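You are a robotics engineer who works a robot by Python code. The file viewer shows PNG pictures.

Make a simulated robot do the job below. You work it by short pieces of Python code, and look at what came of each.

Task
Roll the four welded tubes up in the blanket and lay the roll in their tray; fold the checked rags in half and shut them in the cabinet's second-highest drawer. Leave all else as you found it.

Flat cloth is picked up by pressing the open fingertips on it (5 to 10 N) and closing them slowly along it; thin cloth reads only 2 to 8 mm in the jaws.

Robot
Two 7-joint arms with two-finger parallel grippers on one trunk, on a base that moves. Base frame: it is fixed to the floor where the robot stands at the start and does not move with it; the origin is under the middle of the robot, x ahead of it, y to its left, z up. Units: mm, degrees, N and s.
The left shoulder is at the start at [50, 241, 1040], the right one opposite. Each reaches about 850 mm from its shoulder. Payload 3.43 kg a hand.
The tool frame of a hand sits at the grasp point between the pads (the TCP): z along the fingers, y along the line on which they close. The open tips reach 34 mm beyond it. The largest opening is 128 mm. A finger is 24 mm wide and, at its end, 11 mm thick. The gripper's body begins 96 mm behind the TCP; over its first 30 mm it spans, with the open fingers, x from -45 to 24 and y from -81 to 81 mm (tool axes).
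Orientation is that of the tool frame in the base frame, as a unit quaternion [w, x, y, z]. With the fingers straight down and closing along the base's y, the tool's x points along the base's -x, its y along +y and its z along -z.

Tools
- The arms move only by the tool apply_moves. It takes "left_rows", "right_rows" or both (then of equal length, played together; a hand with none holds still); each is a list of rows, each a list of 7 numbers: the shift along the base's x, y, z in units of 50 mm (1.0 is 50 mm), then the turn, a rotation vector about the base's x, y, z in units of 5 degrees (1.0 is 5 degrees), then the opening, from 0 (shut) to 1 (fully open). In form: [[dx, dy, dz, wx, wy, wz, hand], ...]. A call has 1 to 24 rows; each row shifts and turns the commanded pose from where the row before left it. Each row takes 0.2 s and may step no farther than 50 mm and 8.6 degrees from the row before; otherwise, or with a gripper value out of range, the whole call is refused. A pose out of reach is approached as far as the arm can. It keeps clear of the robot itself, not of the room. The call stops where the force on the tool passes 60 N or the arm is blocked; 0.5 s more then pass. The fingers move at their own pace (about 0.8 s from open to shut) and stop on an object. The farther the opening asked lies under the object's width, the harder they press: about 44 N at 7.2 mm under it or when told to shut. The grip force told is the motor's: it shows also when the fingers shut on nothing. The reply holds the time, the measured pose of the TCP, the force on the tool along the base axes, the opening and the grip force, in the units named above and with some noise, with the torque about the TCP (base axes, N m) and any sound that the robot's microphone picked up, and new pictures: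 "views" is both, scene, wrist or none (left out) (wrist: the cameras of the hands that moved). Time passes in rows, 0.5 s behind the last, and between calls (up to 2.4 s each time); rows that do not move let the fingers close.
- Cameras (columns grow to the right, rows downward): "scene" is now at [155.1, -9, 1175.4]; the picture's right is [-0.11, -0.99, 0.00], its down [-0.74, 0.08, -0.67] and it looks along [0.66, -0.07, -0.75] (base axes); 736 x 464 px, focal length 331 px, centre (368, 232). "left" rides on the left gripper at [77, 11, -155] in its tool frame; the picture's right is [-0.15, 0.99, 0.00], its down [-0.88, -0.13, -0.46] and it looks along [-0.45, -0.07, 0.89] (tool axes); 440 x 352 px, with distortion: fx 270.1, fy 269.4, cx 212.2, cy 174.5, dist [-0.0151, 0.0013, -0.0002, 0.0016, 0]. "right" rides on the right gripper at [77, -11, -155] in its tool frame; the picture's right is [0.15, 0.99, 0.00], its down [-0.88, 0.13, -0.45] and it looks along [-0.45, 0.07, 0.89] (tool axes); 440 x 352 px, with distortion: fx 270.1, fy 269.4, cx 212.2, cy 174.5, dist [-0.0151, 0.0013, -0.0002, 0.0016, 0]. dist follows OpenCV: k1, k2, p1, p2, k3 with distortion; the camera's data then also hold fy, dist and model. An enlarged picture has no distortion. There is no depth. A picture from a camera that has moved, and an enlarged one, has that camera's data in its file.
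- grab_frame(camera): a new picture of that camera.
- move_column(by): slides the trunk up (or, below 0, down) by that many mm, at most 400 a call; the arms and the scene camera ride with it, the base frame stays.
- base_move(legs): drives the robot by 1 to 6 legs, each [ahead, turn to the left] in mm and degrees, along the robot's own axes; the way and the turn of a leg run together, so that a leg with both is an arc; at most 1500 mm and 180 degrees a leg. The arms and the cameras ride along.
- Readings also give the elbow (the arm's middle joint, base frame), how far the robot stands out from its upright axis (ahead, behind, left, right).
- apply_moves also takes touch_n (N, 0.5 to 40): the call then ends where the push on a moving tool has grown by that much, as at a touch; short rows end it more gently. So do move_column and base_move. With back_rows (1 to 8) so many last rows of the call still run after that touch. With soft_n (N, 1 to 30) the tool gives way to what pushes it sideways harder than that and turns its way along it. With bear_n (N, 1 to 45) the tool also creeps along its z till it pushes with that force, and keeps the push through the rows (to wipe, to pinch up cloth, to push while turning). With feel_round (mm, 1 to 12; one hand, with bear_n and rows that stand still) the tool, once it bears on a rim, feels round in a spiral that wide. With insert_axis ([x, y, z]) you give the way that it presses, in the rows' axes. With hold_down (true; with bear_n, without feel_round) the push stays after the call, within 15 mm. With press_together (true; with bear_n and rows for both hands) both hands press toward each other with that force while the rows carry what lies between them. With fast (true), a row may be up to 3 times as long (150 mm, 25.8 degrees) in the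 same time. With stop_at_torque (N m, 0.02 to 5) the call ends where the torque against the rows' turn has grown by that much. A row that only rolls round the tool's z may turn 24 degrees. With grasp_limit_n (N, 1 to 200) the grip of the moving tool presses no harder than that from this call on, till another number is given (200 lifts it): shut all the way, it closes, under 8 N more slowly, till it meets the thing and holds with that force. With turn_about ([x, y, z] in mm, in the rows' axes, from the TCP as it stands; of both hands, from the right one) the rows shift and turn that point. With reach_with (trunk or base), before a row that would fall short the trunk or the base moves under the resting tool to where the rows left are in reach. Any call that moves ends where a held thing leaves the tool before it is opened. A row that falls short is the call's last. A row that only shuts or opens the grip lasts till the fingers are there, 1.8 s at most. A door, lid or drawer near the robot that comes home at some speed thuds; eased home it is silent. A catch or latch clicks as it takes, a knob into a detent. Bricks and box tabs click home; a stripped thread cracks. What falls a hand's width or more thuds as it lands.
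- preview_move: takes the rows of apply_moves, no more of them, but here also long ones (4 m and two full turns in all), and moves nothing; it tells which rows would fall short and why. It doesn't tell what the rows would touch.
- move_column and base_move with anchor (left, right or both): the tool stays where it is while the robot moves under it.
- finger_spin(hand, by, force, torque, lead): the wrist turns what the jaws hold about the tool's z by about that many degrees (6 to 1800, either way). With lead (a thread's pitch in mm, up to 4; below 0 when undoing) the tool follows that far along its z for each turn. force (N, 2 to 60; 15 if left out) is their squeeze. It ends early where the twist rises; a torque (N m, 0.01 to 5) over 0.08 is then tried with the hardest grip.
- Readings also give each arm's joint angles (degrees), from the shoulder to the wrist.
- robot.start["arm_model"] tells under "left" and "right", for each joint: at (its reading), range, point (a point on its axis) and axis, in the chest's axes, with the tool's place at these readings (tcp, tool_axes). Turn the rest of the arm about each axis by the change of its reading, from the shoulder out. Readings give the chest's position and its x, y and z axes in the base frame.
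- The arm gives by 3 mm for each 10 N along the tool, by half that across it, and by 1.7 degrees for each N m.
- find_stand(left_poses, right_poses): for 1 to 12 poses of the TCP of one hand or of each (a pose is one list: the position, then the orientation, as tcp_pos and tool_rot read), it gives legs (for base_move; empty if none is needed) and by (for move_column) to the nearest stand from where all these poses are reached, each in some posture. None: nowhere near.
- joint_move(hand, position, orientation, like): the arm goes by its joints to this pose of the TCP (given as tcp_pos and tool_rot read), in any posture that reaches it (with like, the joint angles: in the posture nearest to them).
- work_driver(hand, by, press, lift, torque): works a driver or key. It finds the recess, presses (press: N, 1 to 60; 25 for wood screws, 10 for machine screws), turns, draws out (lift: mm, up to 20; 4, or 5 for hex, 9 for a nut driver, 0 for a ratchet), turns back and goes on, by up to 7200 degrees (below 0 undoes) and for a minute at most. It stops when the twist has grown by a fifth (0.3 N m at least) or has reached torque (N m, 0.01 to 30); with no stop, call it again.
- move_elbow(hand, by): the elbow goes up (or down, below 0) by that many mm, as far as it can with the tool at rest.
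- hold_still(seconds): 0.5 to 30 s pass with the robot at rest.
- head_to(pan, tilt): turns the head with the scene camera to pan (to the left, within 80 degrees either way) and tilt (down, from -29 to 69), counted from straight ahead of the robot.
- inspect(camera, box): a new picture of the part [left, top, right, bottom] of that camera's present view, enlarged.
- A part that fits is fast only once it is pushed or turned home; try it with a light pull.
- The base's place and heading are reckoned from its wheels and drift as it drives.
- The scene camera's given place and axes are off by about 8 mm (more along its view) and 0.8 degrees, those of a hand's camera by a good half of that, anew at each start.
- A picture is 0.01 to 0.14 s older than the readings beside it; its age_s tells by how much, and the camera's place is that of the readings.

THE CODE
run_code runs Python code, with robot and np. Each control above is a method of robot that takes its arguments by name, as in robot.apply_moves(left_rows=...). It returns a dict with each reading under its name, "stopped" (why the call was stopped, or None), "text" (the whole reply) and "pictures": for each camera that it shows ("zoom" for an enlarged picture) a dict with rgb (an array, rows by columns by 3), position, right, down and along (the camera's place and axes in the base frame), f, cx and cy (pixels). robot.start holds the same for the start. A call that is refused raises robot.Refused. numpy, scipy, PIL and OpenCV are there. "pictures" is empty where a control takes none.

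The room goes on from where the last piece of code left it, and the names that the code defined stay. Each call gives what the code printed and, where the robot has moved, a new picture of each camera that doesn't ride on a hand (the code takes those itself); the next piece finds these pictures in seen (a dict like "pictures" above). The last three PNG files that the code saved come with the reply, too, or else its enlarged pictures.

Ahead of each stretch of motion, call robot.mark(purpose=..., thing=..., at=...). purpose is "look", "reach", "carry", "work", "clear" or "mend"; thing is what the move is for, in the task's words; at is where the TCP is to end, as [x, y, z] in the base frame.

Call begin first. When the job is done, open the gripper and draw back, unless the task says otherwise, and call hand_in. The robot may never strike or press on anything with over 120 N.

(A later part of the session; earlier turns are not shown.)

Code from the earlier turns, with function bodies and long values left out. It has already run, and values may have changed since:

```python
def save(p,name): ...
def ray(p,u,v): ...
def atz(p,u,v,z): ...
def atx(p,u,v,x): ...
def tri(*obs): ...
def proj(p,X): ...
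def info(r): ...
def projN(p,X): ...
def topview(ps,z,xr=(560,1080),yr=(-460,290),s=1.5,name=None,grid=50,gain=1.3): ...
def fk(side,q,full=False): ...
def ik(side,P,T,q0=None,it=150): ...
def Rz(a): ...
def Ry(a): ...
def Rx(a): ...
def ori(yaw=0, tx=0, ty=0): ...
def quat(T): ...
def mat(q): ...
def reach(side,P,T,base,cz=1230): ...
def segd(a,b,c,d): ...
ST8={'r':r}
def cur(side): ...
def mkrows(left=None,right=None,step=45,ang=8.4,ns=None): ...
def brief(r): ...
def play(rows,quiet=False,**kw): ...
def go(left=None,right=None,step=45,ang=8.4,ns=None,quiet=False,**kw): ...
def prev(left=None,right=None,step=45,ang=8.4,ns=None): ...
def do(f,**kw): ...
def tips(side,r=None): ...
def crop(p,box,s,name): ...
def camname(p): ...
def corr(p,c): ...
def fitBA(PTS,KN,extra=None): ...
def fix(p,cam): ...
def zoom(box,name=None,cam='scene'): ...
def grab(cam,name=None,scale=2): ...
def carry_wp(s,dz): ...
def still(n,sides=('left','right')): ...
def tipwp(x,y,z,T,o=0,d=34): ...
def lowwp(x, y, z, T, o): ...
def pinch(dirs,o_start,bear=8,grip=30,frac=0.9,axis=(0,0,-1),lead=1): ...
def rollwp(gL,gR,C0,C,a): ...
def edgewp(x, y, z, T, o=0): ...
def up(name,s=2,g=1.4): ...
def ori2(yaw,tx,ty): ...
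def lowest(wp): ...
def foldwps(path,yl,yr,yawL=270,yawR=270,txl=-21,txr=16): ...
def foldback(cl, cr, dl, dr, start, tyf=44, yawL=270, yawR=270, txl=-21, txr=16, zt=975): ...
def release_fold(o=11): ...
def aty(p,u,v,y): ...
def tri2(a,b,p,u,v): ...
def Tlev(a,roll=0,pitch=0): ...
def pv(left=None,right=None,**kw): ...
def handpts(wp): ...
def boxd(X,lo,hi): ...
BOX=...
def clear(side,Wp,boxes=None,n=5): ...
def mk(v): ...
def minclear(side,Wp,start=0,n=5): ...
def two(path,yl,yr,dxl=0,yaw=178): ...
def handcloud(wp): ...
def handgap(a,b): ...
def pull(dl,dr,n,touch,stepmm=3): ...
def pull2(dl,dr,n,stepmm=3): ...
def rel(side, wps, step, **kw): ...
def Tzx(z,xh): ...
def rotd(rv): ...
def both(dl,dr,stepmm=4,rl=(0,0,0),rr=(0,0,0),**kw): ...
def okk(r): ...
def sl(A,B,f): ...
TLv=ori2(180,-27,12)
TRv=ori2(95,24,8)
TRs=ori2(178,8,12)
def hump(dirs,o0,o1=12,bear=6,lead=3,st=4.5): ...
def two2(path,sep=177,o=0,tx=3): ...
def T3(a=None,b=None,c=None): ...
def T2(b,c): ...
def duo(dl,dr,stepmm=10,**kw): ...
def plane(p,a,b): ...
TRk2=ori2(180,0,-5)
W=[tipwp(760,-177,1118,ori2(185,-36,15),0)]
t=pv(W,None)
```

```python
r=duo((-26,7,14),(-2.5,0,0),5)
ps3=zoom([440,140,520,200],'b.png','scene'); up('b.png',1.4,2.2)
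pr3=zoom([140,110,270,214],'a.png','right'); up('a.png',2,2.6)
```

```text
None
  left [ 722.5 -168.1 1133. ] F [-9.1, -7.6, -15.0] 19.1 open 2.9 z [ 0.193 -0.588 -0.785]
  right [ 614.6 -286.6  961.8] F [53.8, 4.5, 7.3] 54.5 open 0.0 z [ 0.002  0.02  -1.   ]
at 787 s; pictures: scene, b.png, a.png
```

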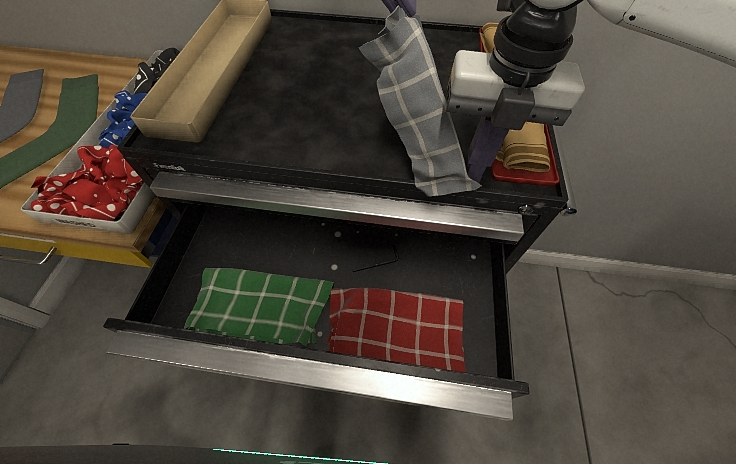

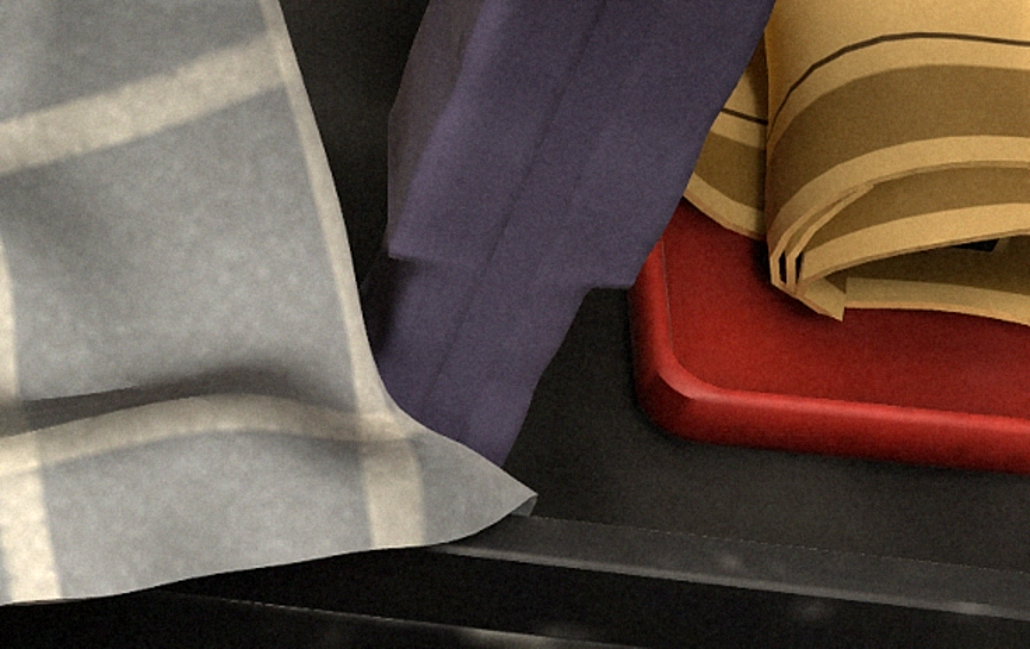

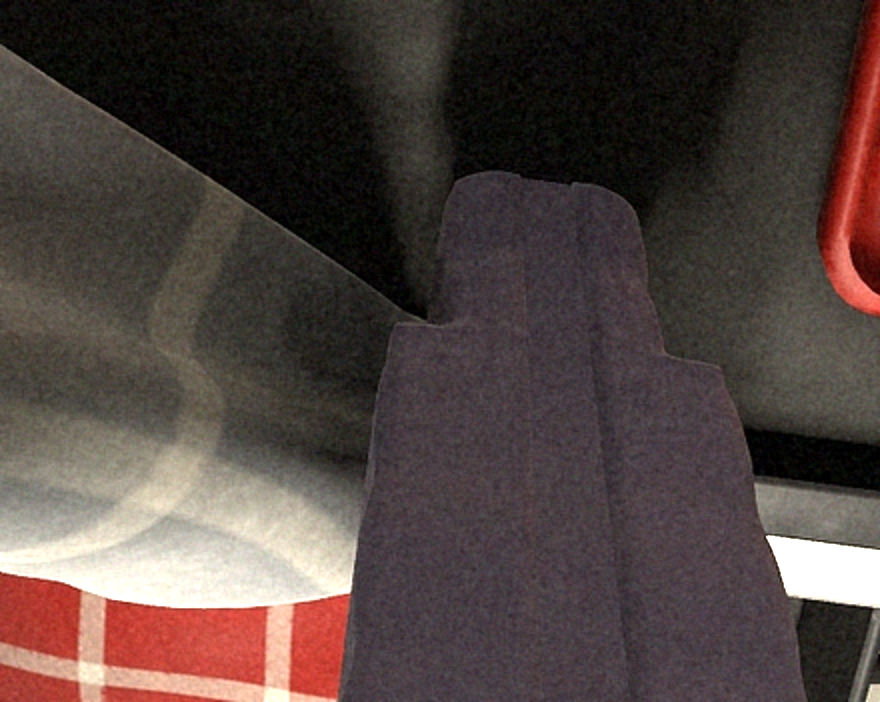

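```python
r=duo((-4,3,7),(-2.5,0,0),2)
r2=duo((0,0,0),(-1.5,0,0),1.5) if r['stopped'] is None and np.linalg.norm(r['right_force'])<56.5 else None
ps3=zoom([450,150,510,195],'b.png','scene'); up('b.png',1.4,2.2)
pr3=zoom([140,110,270,214],'a.png','right'); up('a.png',2,2.6)
```

```text
None
  left [ 717.7 -166.8 1137.6] F [-11.7, -9.2, -19.8] 24.8 open 2.9 z [ 0.187 -0.587 -0.788]
  right [ 613.8 -286.7  961.9] F [56.7, 5.0, 7.1] 57.4 open 0.0 z [ 0.008  0.022 -1.   ]
at 790 s; pictures: scene, b.png, a.png
```

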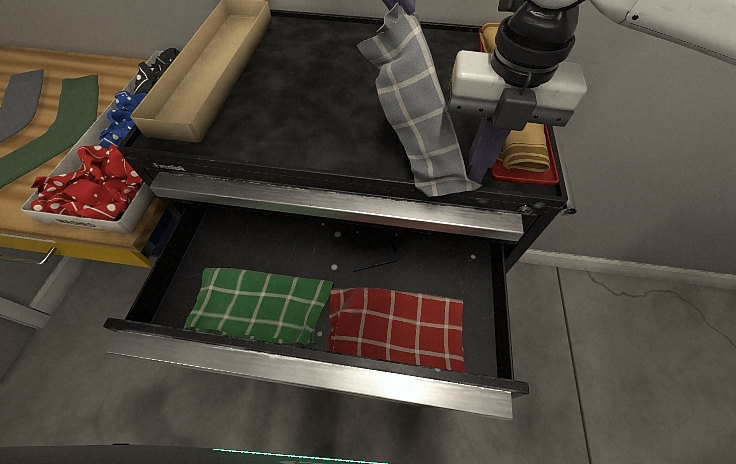

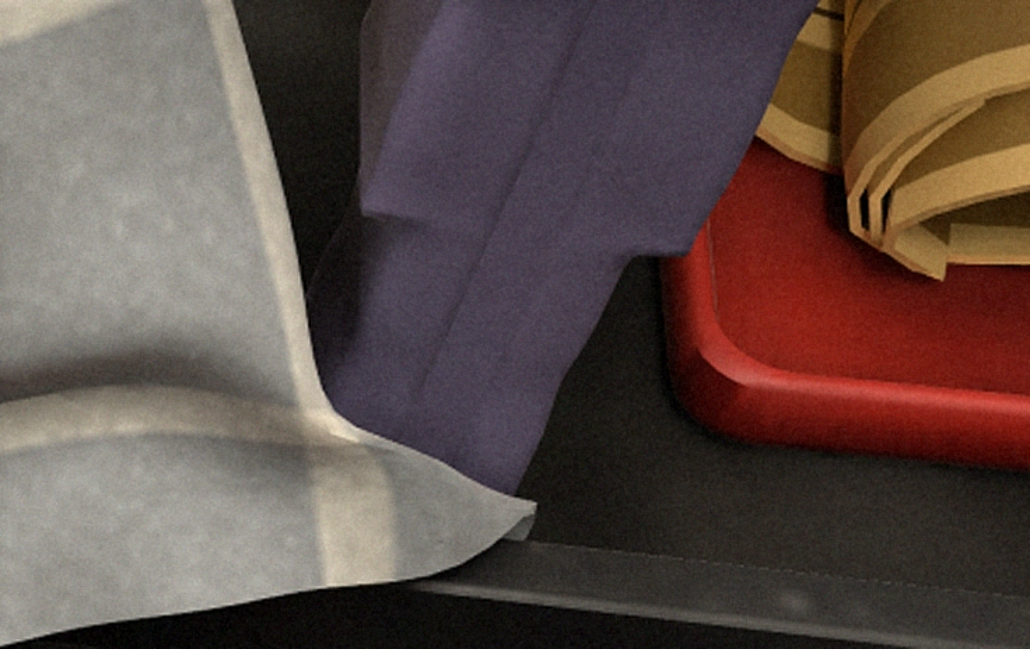

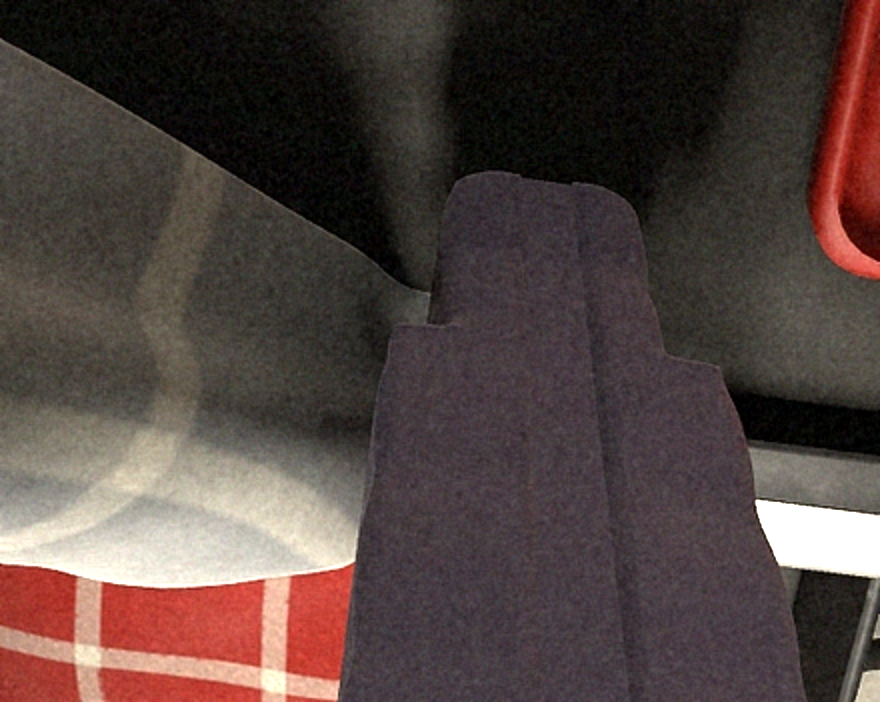

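```python
pr5=zoom([220,140,280,188],'a.png','right'); up('a.png',2,3.0)
print(pr3['position'],pr5['position'],cur('right')[0])
print('rim foot',atz(pr3,800/2,402/2,960),'top inner',atz(pr3,800/2,445/2,970),'tray corner',atz(pr3,825/2,240/2,970))
P,T,o=cur('right'); 
for p in (pr3,pr5): print(proj(p,P+34*T[:,2]+12*T[:,0])*2)
print(ST8['r']['text'])
```

```text
[ 690.12  -278.574 1157.438] [ 690.12  -278.574 1157.438] [ 613.5 -287.4  995.9]
rim foot [ 597.037 -322.86   960.   ] top inner [ 596.255 -321.683  970.   ] tray corner [ 621.645 -319.541  970.   ]
[536.335 147.005]
[  -8.228 -122.083]
time: 788.8
left_tcp_pos: [711.4, -146.9, 1164.4]
left_tool_rot: [0.31, 0.946, -0.004, 0.1]
left_force: [-11.7, -9.2, -19.8]
left_moment: [-0.27, 0.52, -0.53]
left_opening: 2.9
left_grasp_force: 44.3
left_joint angles: [90.6, 20.3, -66.0, 67.2, -81.1, 78.7, 43.6]
left_elbow: [442.0, 165.0, 1242.0]
right_tcp_pos: [613.5, -287.4, 995.9]
right_tool_rot: [-0.011, 1.0, -0.016, 0.004]
right_force: [56.7, 5.0, 7.1]
right_moment: [0.09, -1.85, -0.41]
right_opening: 0.0
right_grasp_force: 33.6
right_joint angles: [86.5, 31.4, -84.5, 92.6, 87.1, -92.4, -114.2]
right_elbow: [457.0, -552.0, 1216.0]
left joints allow a turn about the tool's z of: [210.0, -130.0]
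right joints allow a turn about the tool's z of: [290.0, -50.0]
trunk travel left (down, up): [-401.0, 0.0]
robot x, y, heading: [115.4, -187.5, 2.9]
stands out: [670.0, 280.0, 400.0, 450.0]
chest position: [118.1, -185.1, 1230.6]
chest axes: [[0.9986, 0.0527, -0.0057], [-0.0527, 0.9986, 0.0012], [0.0058, -0.0009, 1.0]]
head pan, tilt: [3.9, 57.9]
stops so far: 5, the hardest at 62 N
at 790 s; pictures: a.png
```

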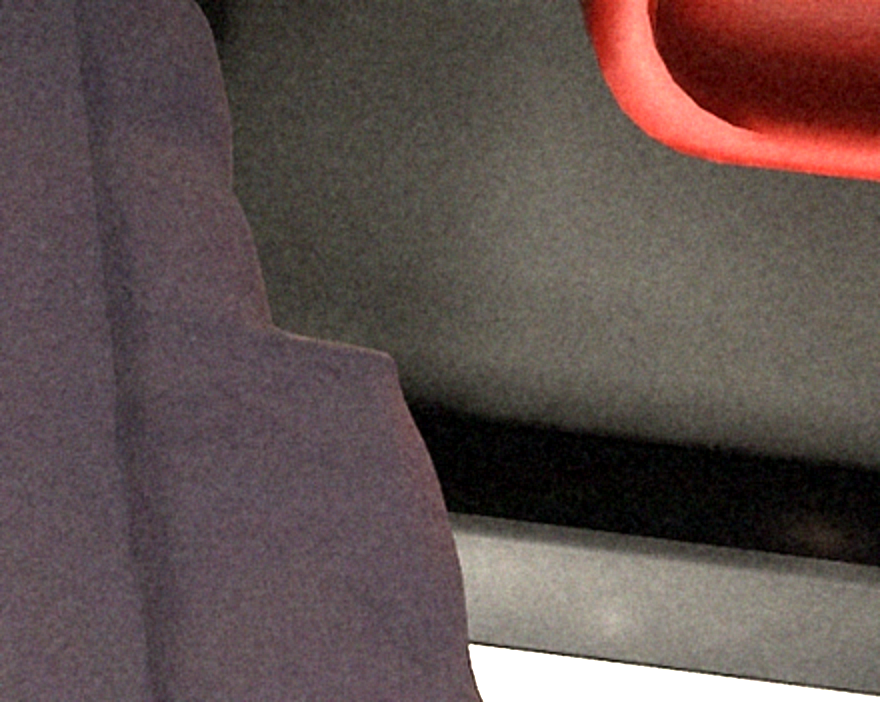

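```python
e=atz(pr3,548/2,182/2,962.5); f=atz(pr5,650/2,440/2,960); f2=atz(pr5,450/2,412/2,960); g2=atz(pr5,650/2,538/2,970)
print(e,f,f2,g2)
print('gap',e[0]+0.8-24-(f[0]+0.02*(e[1]-f[1])))
```

```text
[ 622.008 -288.861  962.5  ] [ 597.155 -327.626  960.   ] [ 597.499 -316.289  960.   ] [ 596.098 -326.318  970.   ]
gap 0.8781278148261435
at 790 s; pictures: none, as the robot has not moved
```

```python
print(np.round(TRv,2),np.round(TLv,2),np.round(TRs,2))
TRg=ori2(90,45,0); TLu=ori2(200,-45,5)
PR,TR,_=cur('right')
L=[tipwp(700,-170,1146,cur('left')[1],0),tipwp(655,-205,1175,sl(cur('left')[1],TLu,.6),0),tipwp(612,-245,1187,TLu,0)]
R=[tipwp(640,-292,990,TRk2,10),tipwp(640,-315,1030,sl(TRk2,TRg,.5),35),tipwp(606,-315,1035,TRg,50)]
print(pv(L,R),[handgap(a,b) for a,b in zip(L,R)]); clear('right',R)
Rg=tipwp(603,-268,1002,TRg,50)
print(pv(L+[L[-1]]*2,R+[Rg,(Rg[0]+[0,0,45],TRg,0)]),handgap(L[-1],Rg)); 
print(pv(L+[L[-1],(L[-1][0]+[0,0,35],TLu,0)],R+[Rg,(Rg[0]+[0,0,45],TRg,0)]))
clear('right',R+[Rg])
```

```text
[[ 0.14 -0.98  0.13]
 [-0.91 -0.08  0.41]
 [-0.39 -0.17 -0.9 ]] [[ 0.98 -0.09  0.19]
 [-0.   -0.89 -0.45]
 [ 0.21  0.44 -0.87]] [[ 0.98 -0.01  0.21]
 [-0.03 -0.99  0.14]
 [ 0.2  -0.14 -0.97]]
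every row is in reach [23, 68, 80]
[ 640. -292.  990.] {'cab': (0, 127), 'h1': (38, 167), 'tray': (0, 76)}
[ 640. -315. 1030.] {'cab': (26, 149), 'tray': (0, 98)}
[ 606. -315. 1035.] {'cab': (52, 130), 'tray': (2, 93)}
every row is in reach 55
every row is in reach
[ 640. -292.  990.] {'cab': (0, 127), 'h1': (38, 167), 'tray': (0, 76)}
[ 640. -315. 1030.] {'cab': (26, 149), 'tray': (0, 98)}
[ 606. -315. 1035.] {'cab': (52, 130), 'tray': (2, 93)}
[ 603. -268. 1002.] {'cab': (25, 78), 'tray': (0, 57)}
at 790 s; pictures: scene
```

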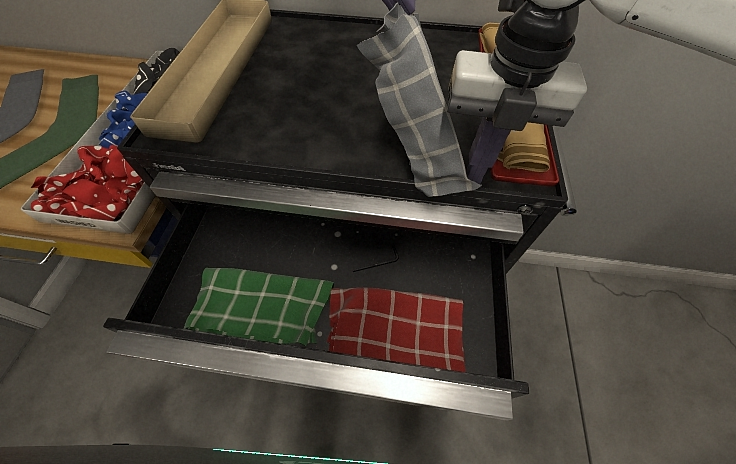

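```python
r=duo((-2,-2,-2),(42,0,11),11)
L=[tipwp(700,-171,1145,cur('left')[1],0),tipwp(655,-205,1176,sl(cur('left')[1],TLu,.6),0),tipwp(612,-243,1192,TLu,0)]
R=[tipwp(642,-291,1000,ori2(175,4,-3),10),tipwp(642,-315,1040,sl(TRk2,TRg,.5),35),tipwp(608,-318,1042,TRg,50)]
if r and r['stopped'] is None:
    print(pv(L,R),[handgap(a,b) for a,b in zip(L,R)])
    r=go(L,R,step=25)
pr3=grab('right','a.png',2); up('a.png',1.2,2.2)
ps3=zoom([400,20,600,215],'b.png','scene'); up('b.png',1.6,2.0)
pl3=grab('left','c.png',2); up('c.png',1,2.2)
```

```text
None
  left [ 713.5 -167.1 1141.9] F [-8.8, -6.4, -15.0] 18.5 open 2.9 z [ 0.2   -0.587 -0.784]
  right [ 623.1 -286.7  965.4] F [0.9, 1.1, 0.9] 1.7 open 0.0 z [-0.092  0.004 -0.996]
every row is in reach [35, 68, 85]
t=794.1 stop=None
 L P=[615.6, -213.6, 1214.5] z=[ 0.09 -0.68 -0.73] x=[ 0.95  0.27 -0.13] F=[0.2, -0.8, -19.9] open=3.2 grip=44.0 q=[92, 20, -63, 82, -75, 76, 80]
 R P=[610.3, -341.4, 1065.4] z=[-0.01  0.71 -0.71] x=[-0.   -0.71 -0.71] F=[-0.6, 1.5, 0.9] open=50.2 grip=0.1 q=[75, 59, -69, 94, 119, -71, -56]
 base [115.3, -187.5, 2.9] chest z 1230
 >> left joints allow a turn about the tool's z of: [250.0, -140.0]
 >> right joints allow a turn about the tool's z of: [240.0, -120.0]
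 >> stops so far: 5, the hardest at 62 N
at 795 s; pictures: scene, a.png, b.png, c.png
```

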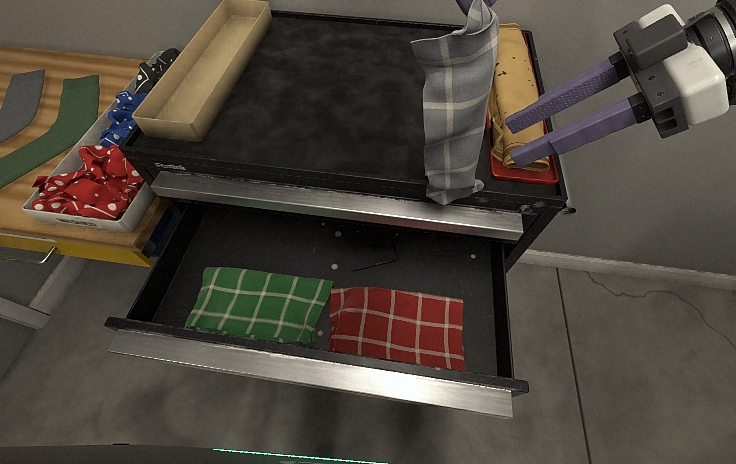

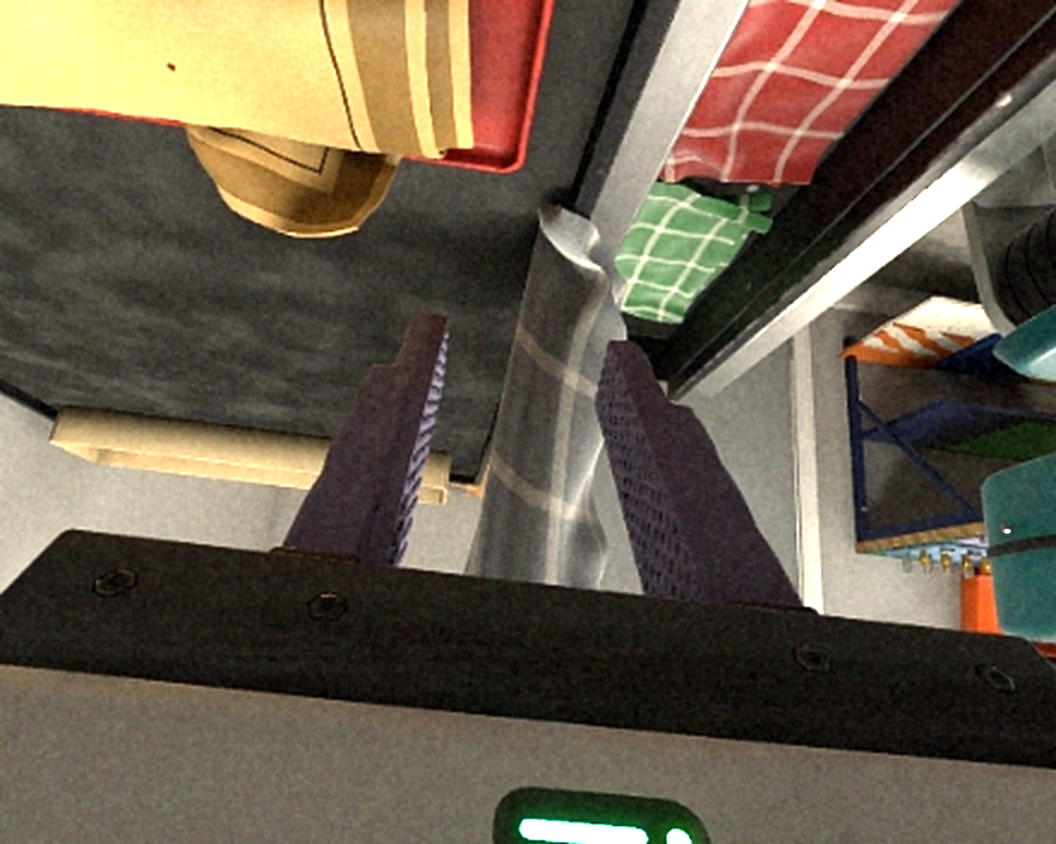

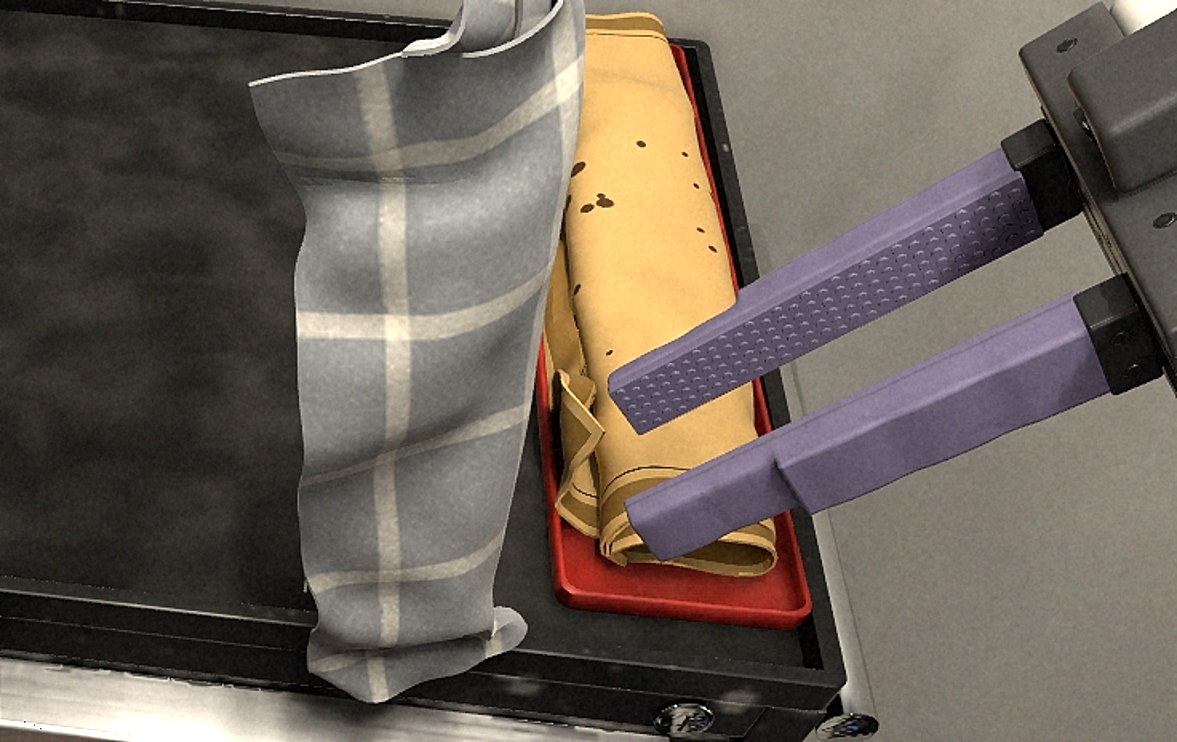

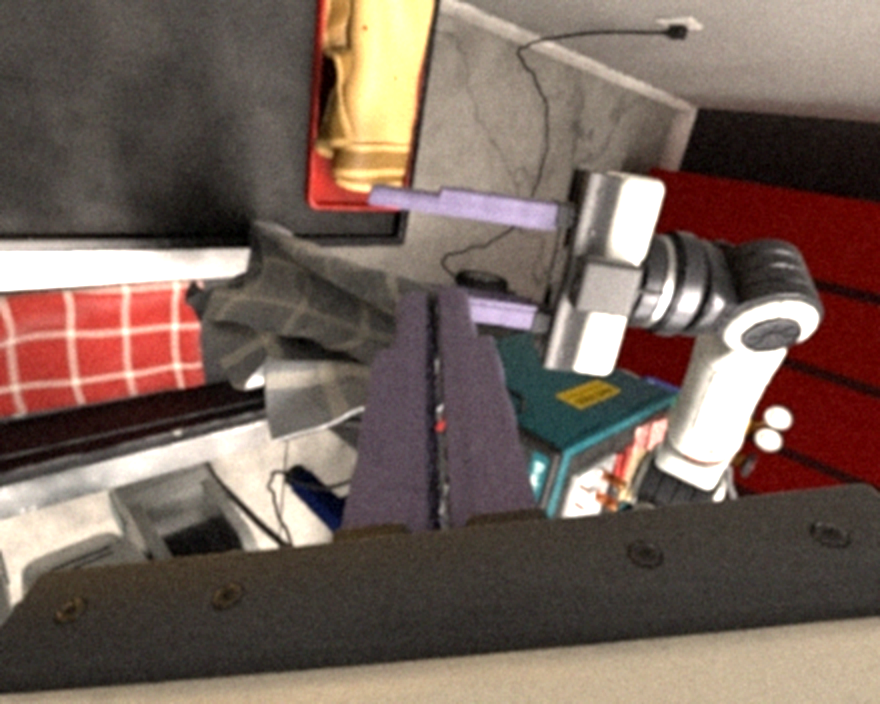

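```python
pr5=zoom([205,70,275,126],'a.png','right'); up('a.png',2.4,2.6)
pl5=zoom([105,98,175,154],'c.png','left'); up('c.png',2.4,3.2)
ps5=zoom([440,165,500,210],'b.png','scene'); up('b.png',1.4,2.2)
```

```text
at 795 s; pictures: a.png, c.png, b.png
```

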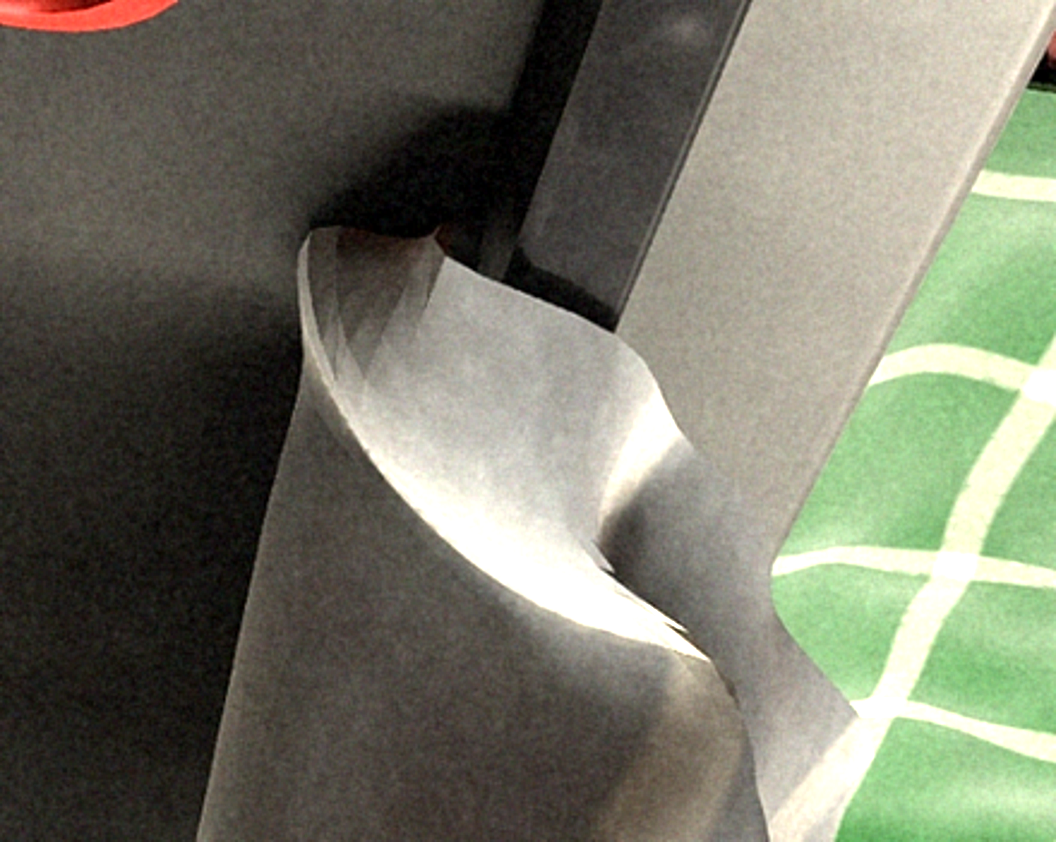

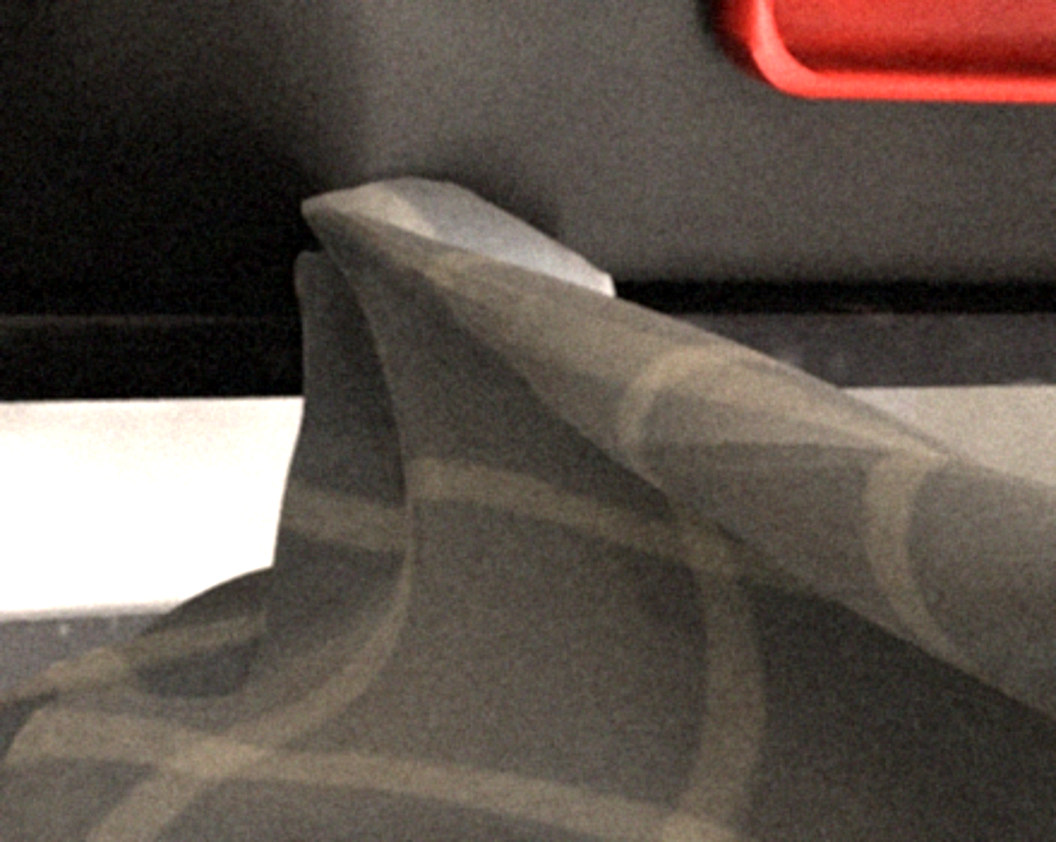

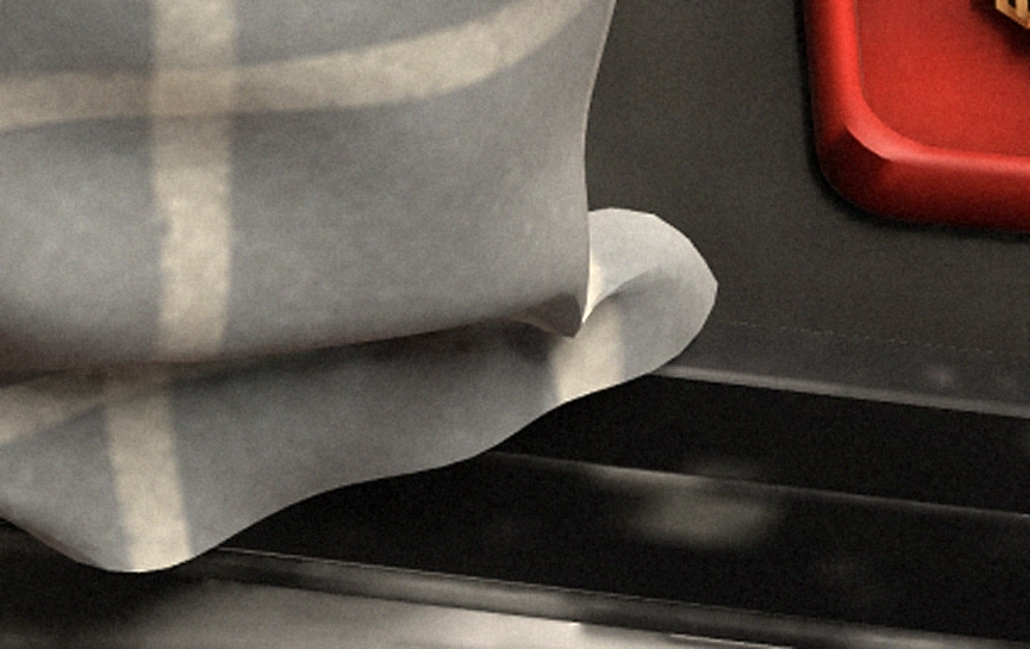

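```python
Sx=atz(pl5,305/2.4,208/2.4,960); print('S',Sx,'rim',atz(pl5,305/2.4,285/2.4,960))
Sy=float(Sx[1])
TC0=ori2(90,20,-5); TC1=ori2(90,20,-30); TLk=ori2(190,-36,10)
L=[tipwp(645,-200,1170,sl(TLu,TLk,.6),0),tipwp(665,-172,1152,TLk,0)]
R=[tipwp(604,-312,1015,ori2(90,30,-3),48),tipwp(603,Sy+4,980,TC0,46)]
R2=[tipwp(608,Sy+4,978,TC0,9),tipwp(613.8,Sy+4,971.5,TC1,7),tipwp(580,Sy+4,971.5,TC1,0),tipwp(600,Sy+4,1005,TC1,0)]
print(pv(L,R),[handgap(a,b) for a,b in zip(L,R)])
print(pv(L+[L[-1]]*4,R+R2),[handgap(L[-1],b) for b in R2])
BOX['roll']=([630,-402,960],[1025,-328,1012]); BOX['tray']=([619,-412,960],[1030,-316,973])
clear('right',R+R2[:2])
```

```text
S [ 604.766 -277.389  960.   ] rim [ 597.371 -277.538  960.   ]
every row is in reach [80, 51]
every row is in reach [51, 59, 56, 42]
[ 604. -312. 1015.] {'cab': (38, 138), 'tray': (34, 138), 'roll': (5, 99)}
[ 603. -273.  980.] {'cab': (4, 117), 'h1': (48, 172), 'tray': (21, 113), 'roll': (11, 74)}
[ 608. -273.  978.] {'cab': (4, 115), 'h1': (44, 169), 'tray': (31, 111), 'roll': (33, 72)}
[ 614. -273.  972.] {'cab': (0, 61), 'h1': (39, 173), 'tray': (23, 57), 'roll': (18, 18)}
at 795 s; pictures: scene
```

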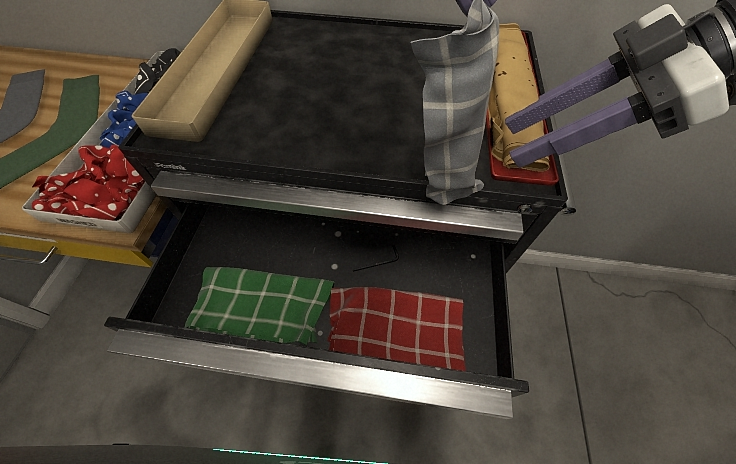

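```python
TC0=ori2(90,17,-5); TC1=ori2(90,17,-30)
R=[tipwp(602,-310,1018,ori2(90,30,-3),50),tipwp(602,Sy+4,981,TC0,48)]
r=go(L,R,step=20)
pr5=zoom([150,90,290,202],'a.png','right'); up('a.png',2.4,2.2)
pl3=grab('left','c.png',2); up('c.png',1,2.2)
ps5=zoom([430,150,520,215],'b.png','scene'); up('b.png',1.4,2.2)
```

```text
t=796.7 stop=None
 L P=[657.7, -153.0, 1185.7] z=[ 0.13 -0.61 -0.78] x=[0.99 0.13 0.06] F=[-4.3, -4.3, -6.5] open=2.9 grip=43.8 q=[90, 24, -64, 77, -77, 80, 58]
 R P=[604.2, -283.3, 1013.7] z=[-0.08  0.29 -0.95] x=[-0.03 -0.96 -0.29] F=[0.2, 0.0, 1.1] open=47.1 grip=0.1 q=[86, 39, -83, 92, 100, -83, -33]
 base [115.3, -187.5, 2.9] chest z 1229
 >> left joints allow a turn about the tool's z of: [230.0, -150.0]
 >> right joints allow a turn about the tool's z of: [210.0, -140.0]
 >> stops so far: 5, the hardest at 62 N
at 798 s; pictures: scene, a.png, c.png, b.png
```

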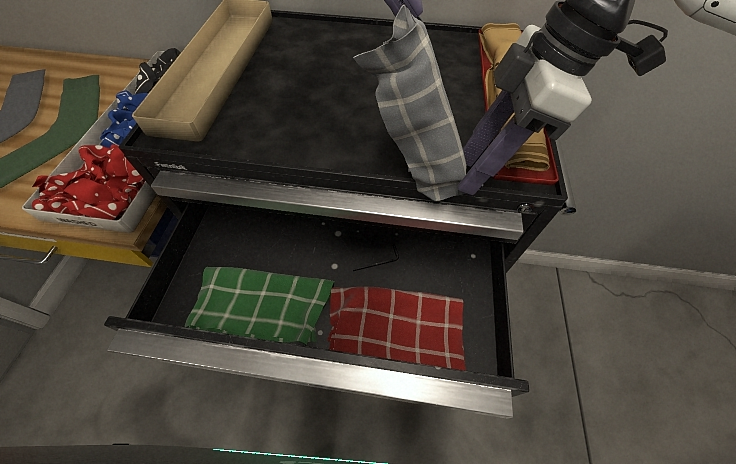

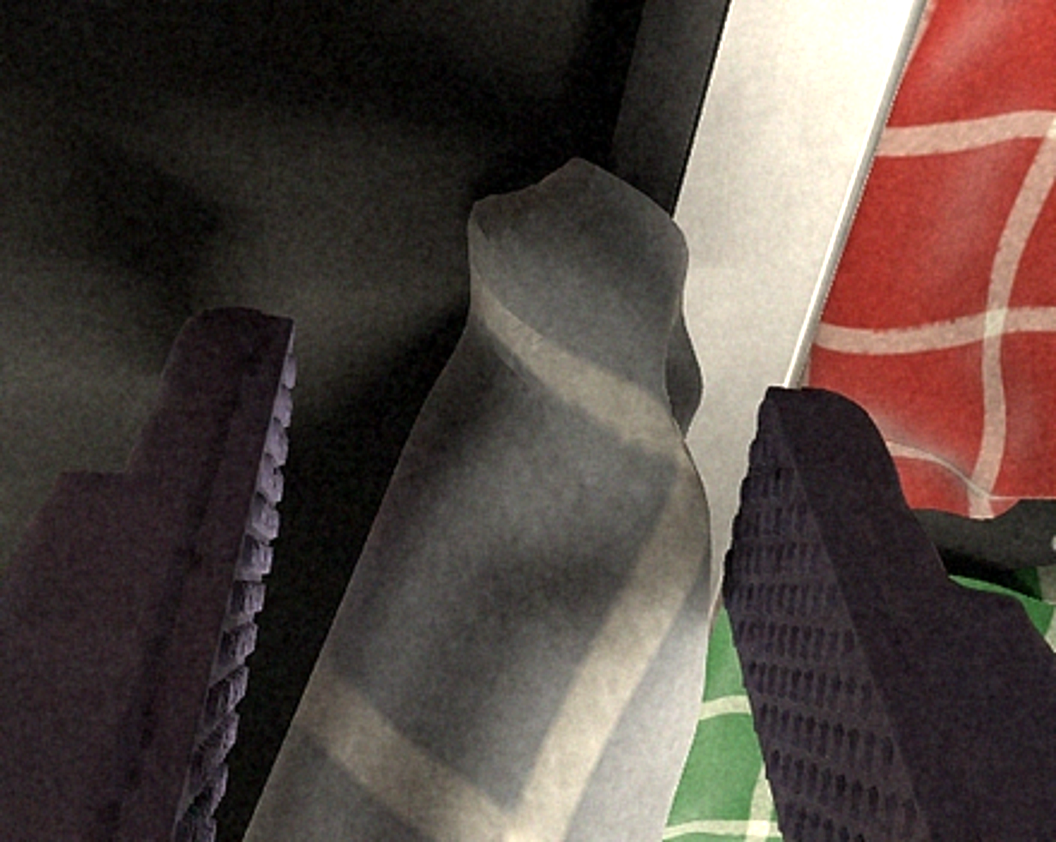

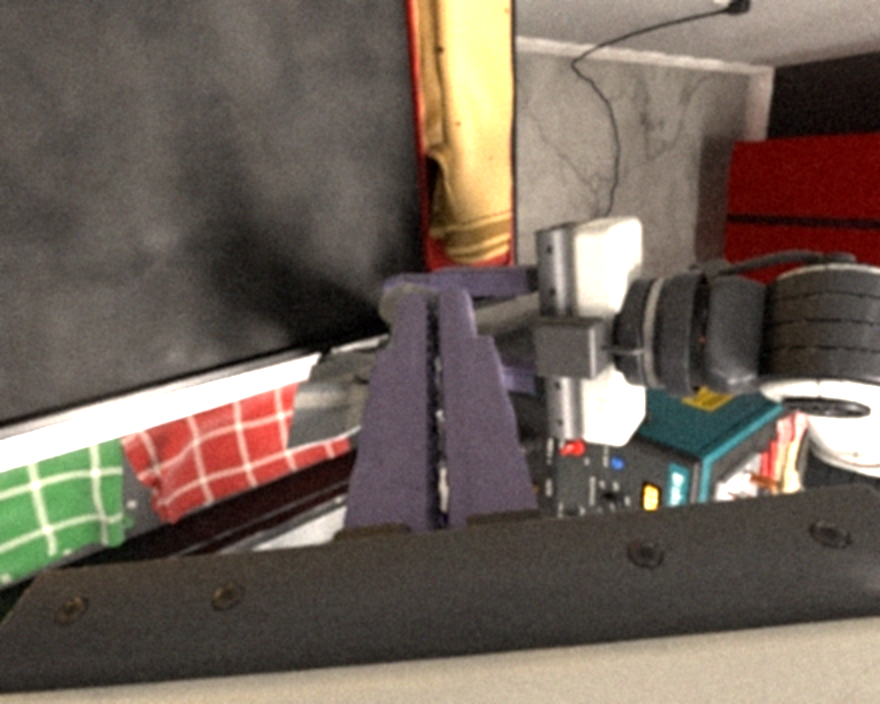

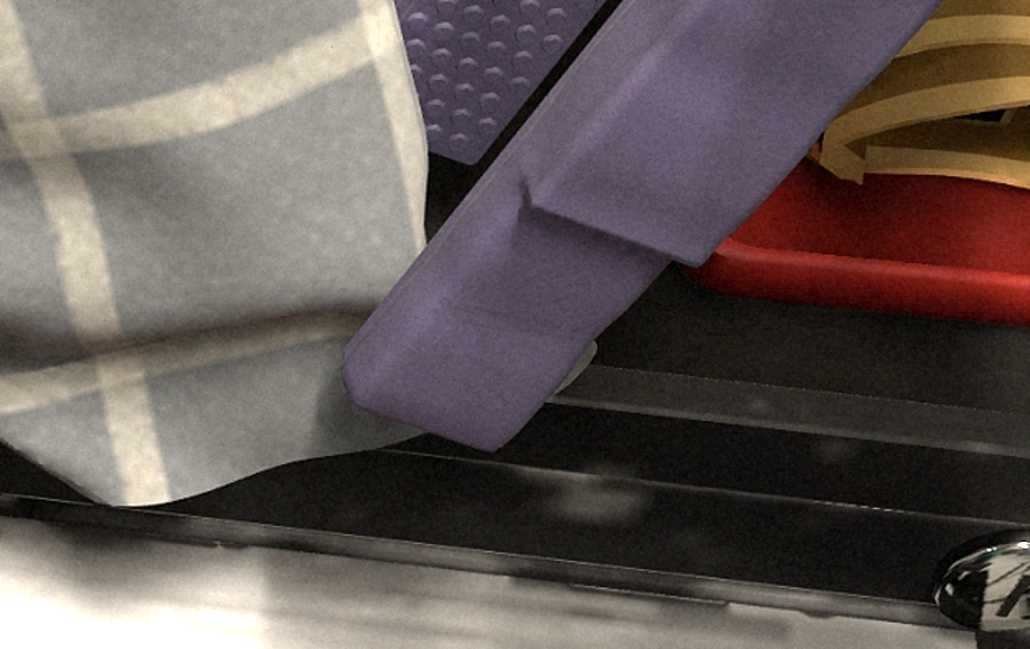

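```python
r=go(None,[tipwp(603,Sy+2,976,TC0,40),tipwp(607,Sy+2,977,TC0,10)],step=5,ns=[2,5])
pr5=zoom([165,100,275,188],'a.png','right'); up('a.png',2.4,2.6)
ps5=zoom([430,150,520,215],'b.png','scene'); up('b.png',1.4,2.2)
```

```text
t=800.4 stop=None
 L P=[657.7, -153.3, 1185.7] z=[ 0.13 -0.61 -0.78] x=[0.99 0.13 0.06] F=[-4.2, -4.4, -6.6] open=2.9 grip=43.4 q=[90, 24, -64, 77, -77, 80, 58]
 R P=[609.2, -285.7, 1009.6] z=[-0.09  0.3  -0.95] x=[-0.03 -0.96 -0.29] F=[-0.3, -0.4, 0.2] open=9.2 grip=3.9 q=[85, 38, -82, 90, 100, -83, -35]
 base [115.3, -187.5, 2.9] chest z 1229
 >> right joints allow a turn about the tool's z of: [210.0, -130.0]
 >> stops so far: 5, the hardest at 62 N
at 801 s; pictures: scene, a.png, b.png
```

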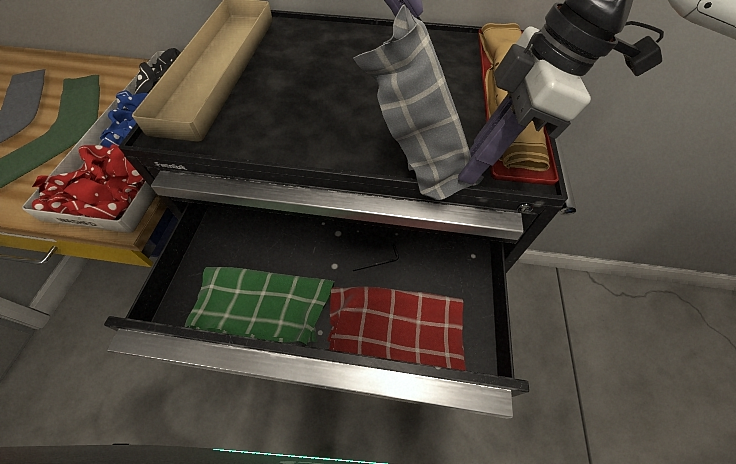

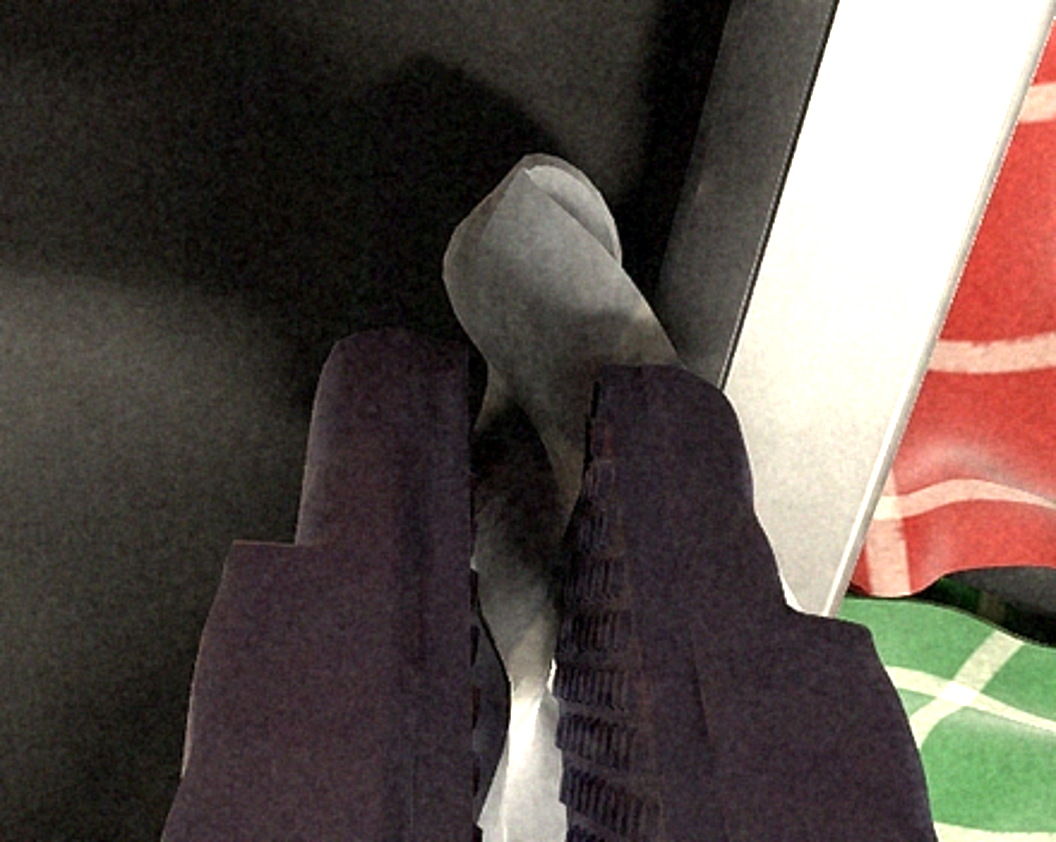

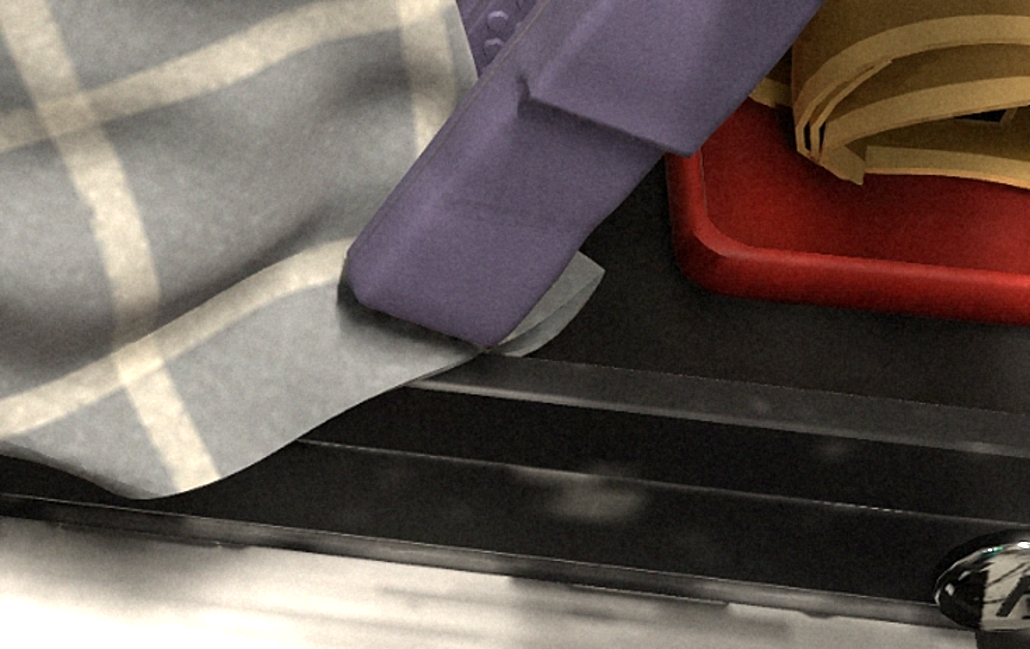

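```python
W=[tipwp(610.5,Sy+2.5,975,sl(TC0,TC1,.5),10),tipwp(613.3,Sy+3,972,TC1,10)]
print(pv(None,W))
r=go(None,W,ang=6,quiet=True); P,T,o=cur('right'); print(r['stopped'],np.round(P+34*T[:,2],1),r['right_force'],o,r['left_force'])
r=go(None,[tipwp(613.3,Sy+3,972,TC1,0)],ns=[3])
pr5=zoom([165,100,275,188],'a.png','right'); up('a.png',2.4,2.6)
ps5=zoom([430,150,520,215],'b.png','scene'); up('b.png',1.4,2.2)
```

```text
every row is in reach
None [ 612.2 -274.2  973.2] [-2.5, 0.9, 3.9] 8.7 [-3.8, -4.3, -7.4]
t=803.2 stop=None
 L P=[657.3, -153.5, 1185.1] z=[ 0.13 -0.61 -0.78] x=[0.99 0.13 0.06] F=[-3.7, -4.6, -8.0] open=2.9 grip=43.5 q=[90, 24, -64, 77, -77, 80, 58]
 R P=[630.0, -285.2, 1000.9] z=[-0.48  0.3  -0.83] x=[-0.15 -0.95 -0.26] F=[-4.9, 1.4, 5.1] open=4.2 grip=13.3 q=[83, 20, -82, 48, 113, -104, -49]
 base [115.3, -187.5, 2.9] chest z 1229
 >> right joints allow a turn about the tool's z of: [230.0, -120.0]
 >> stops so far: 5, the hardest at 62 N
at 804 s; pictures: scene, a.png, b.png
```

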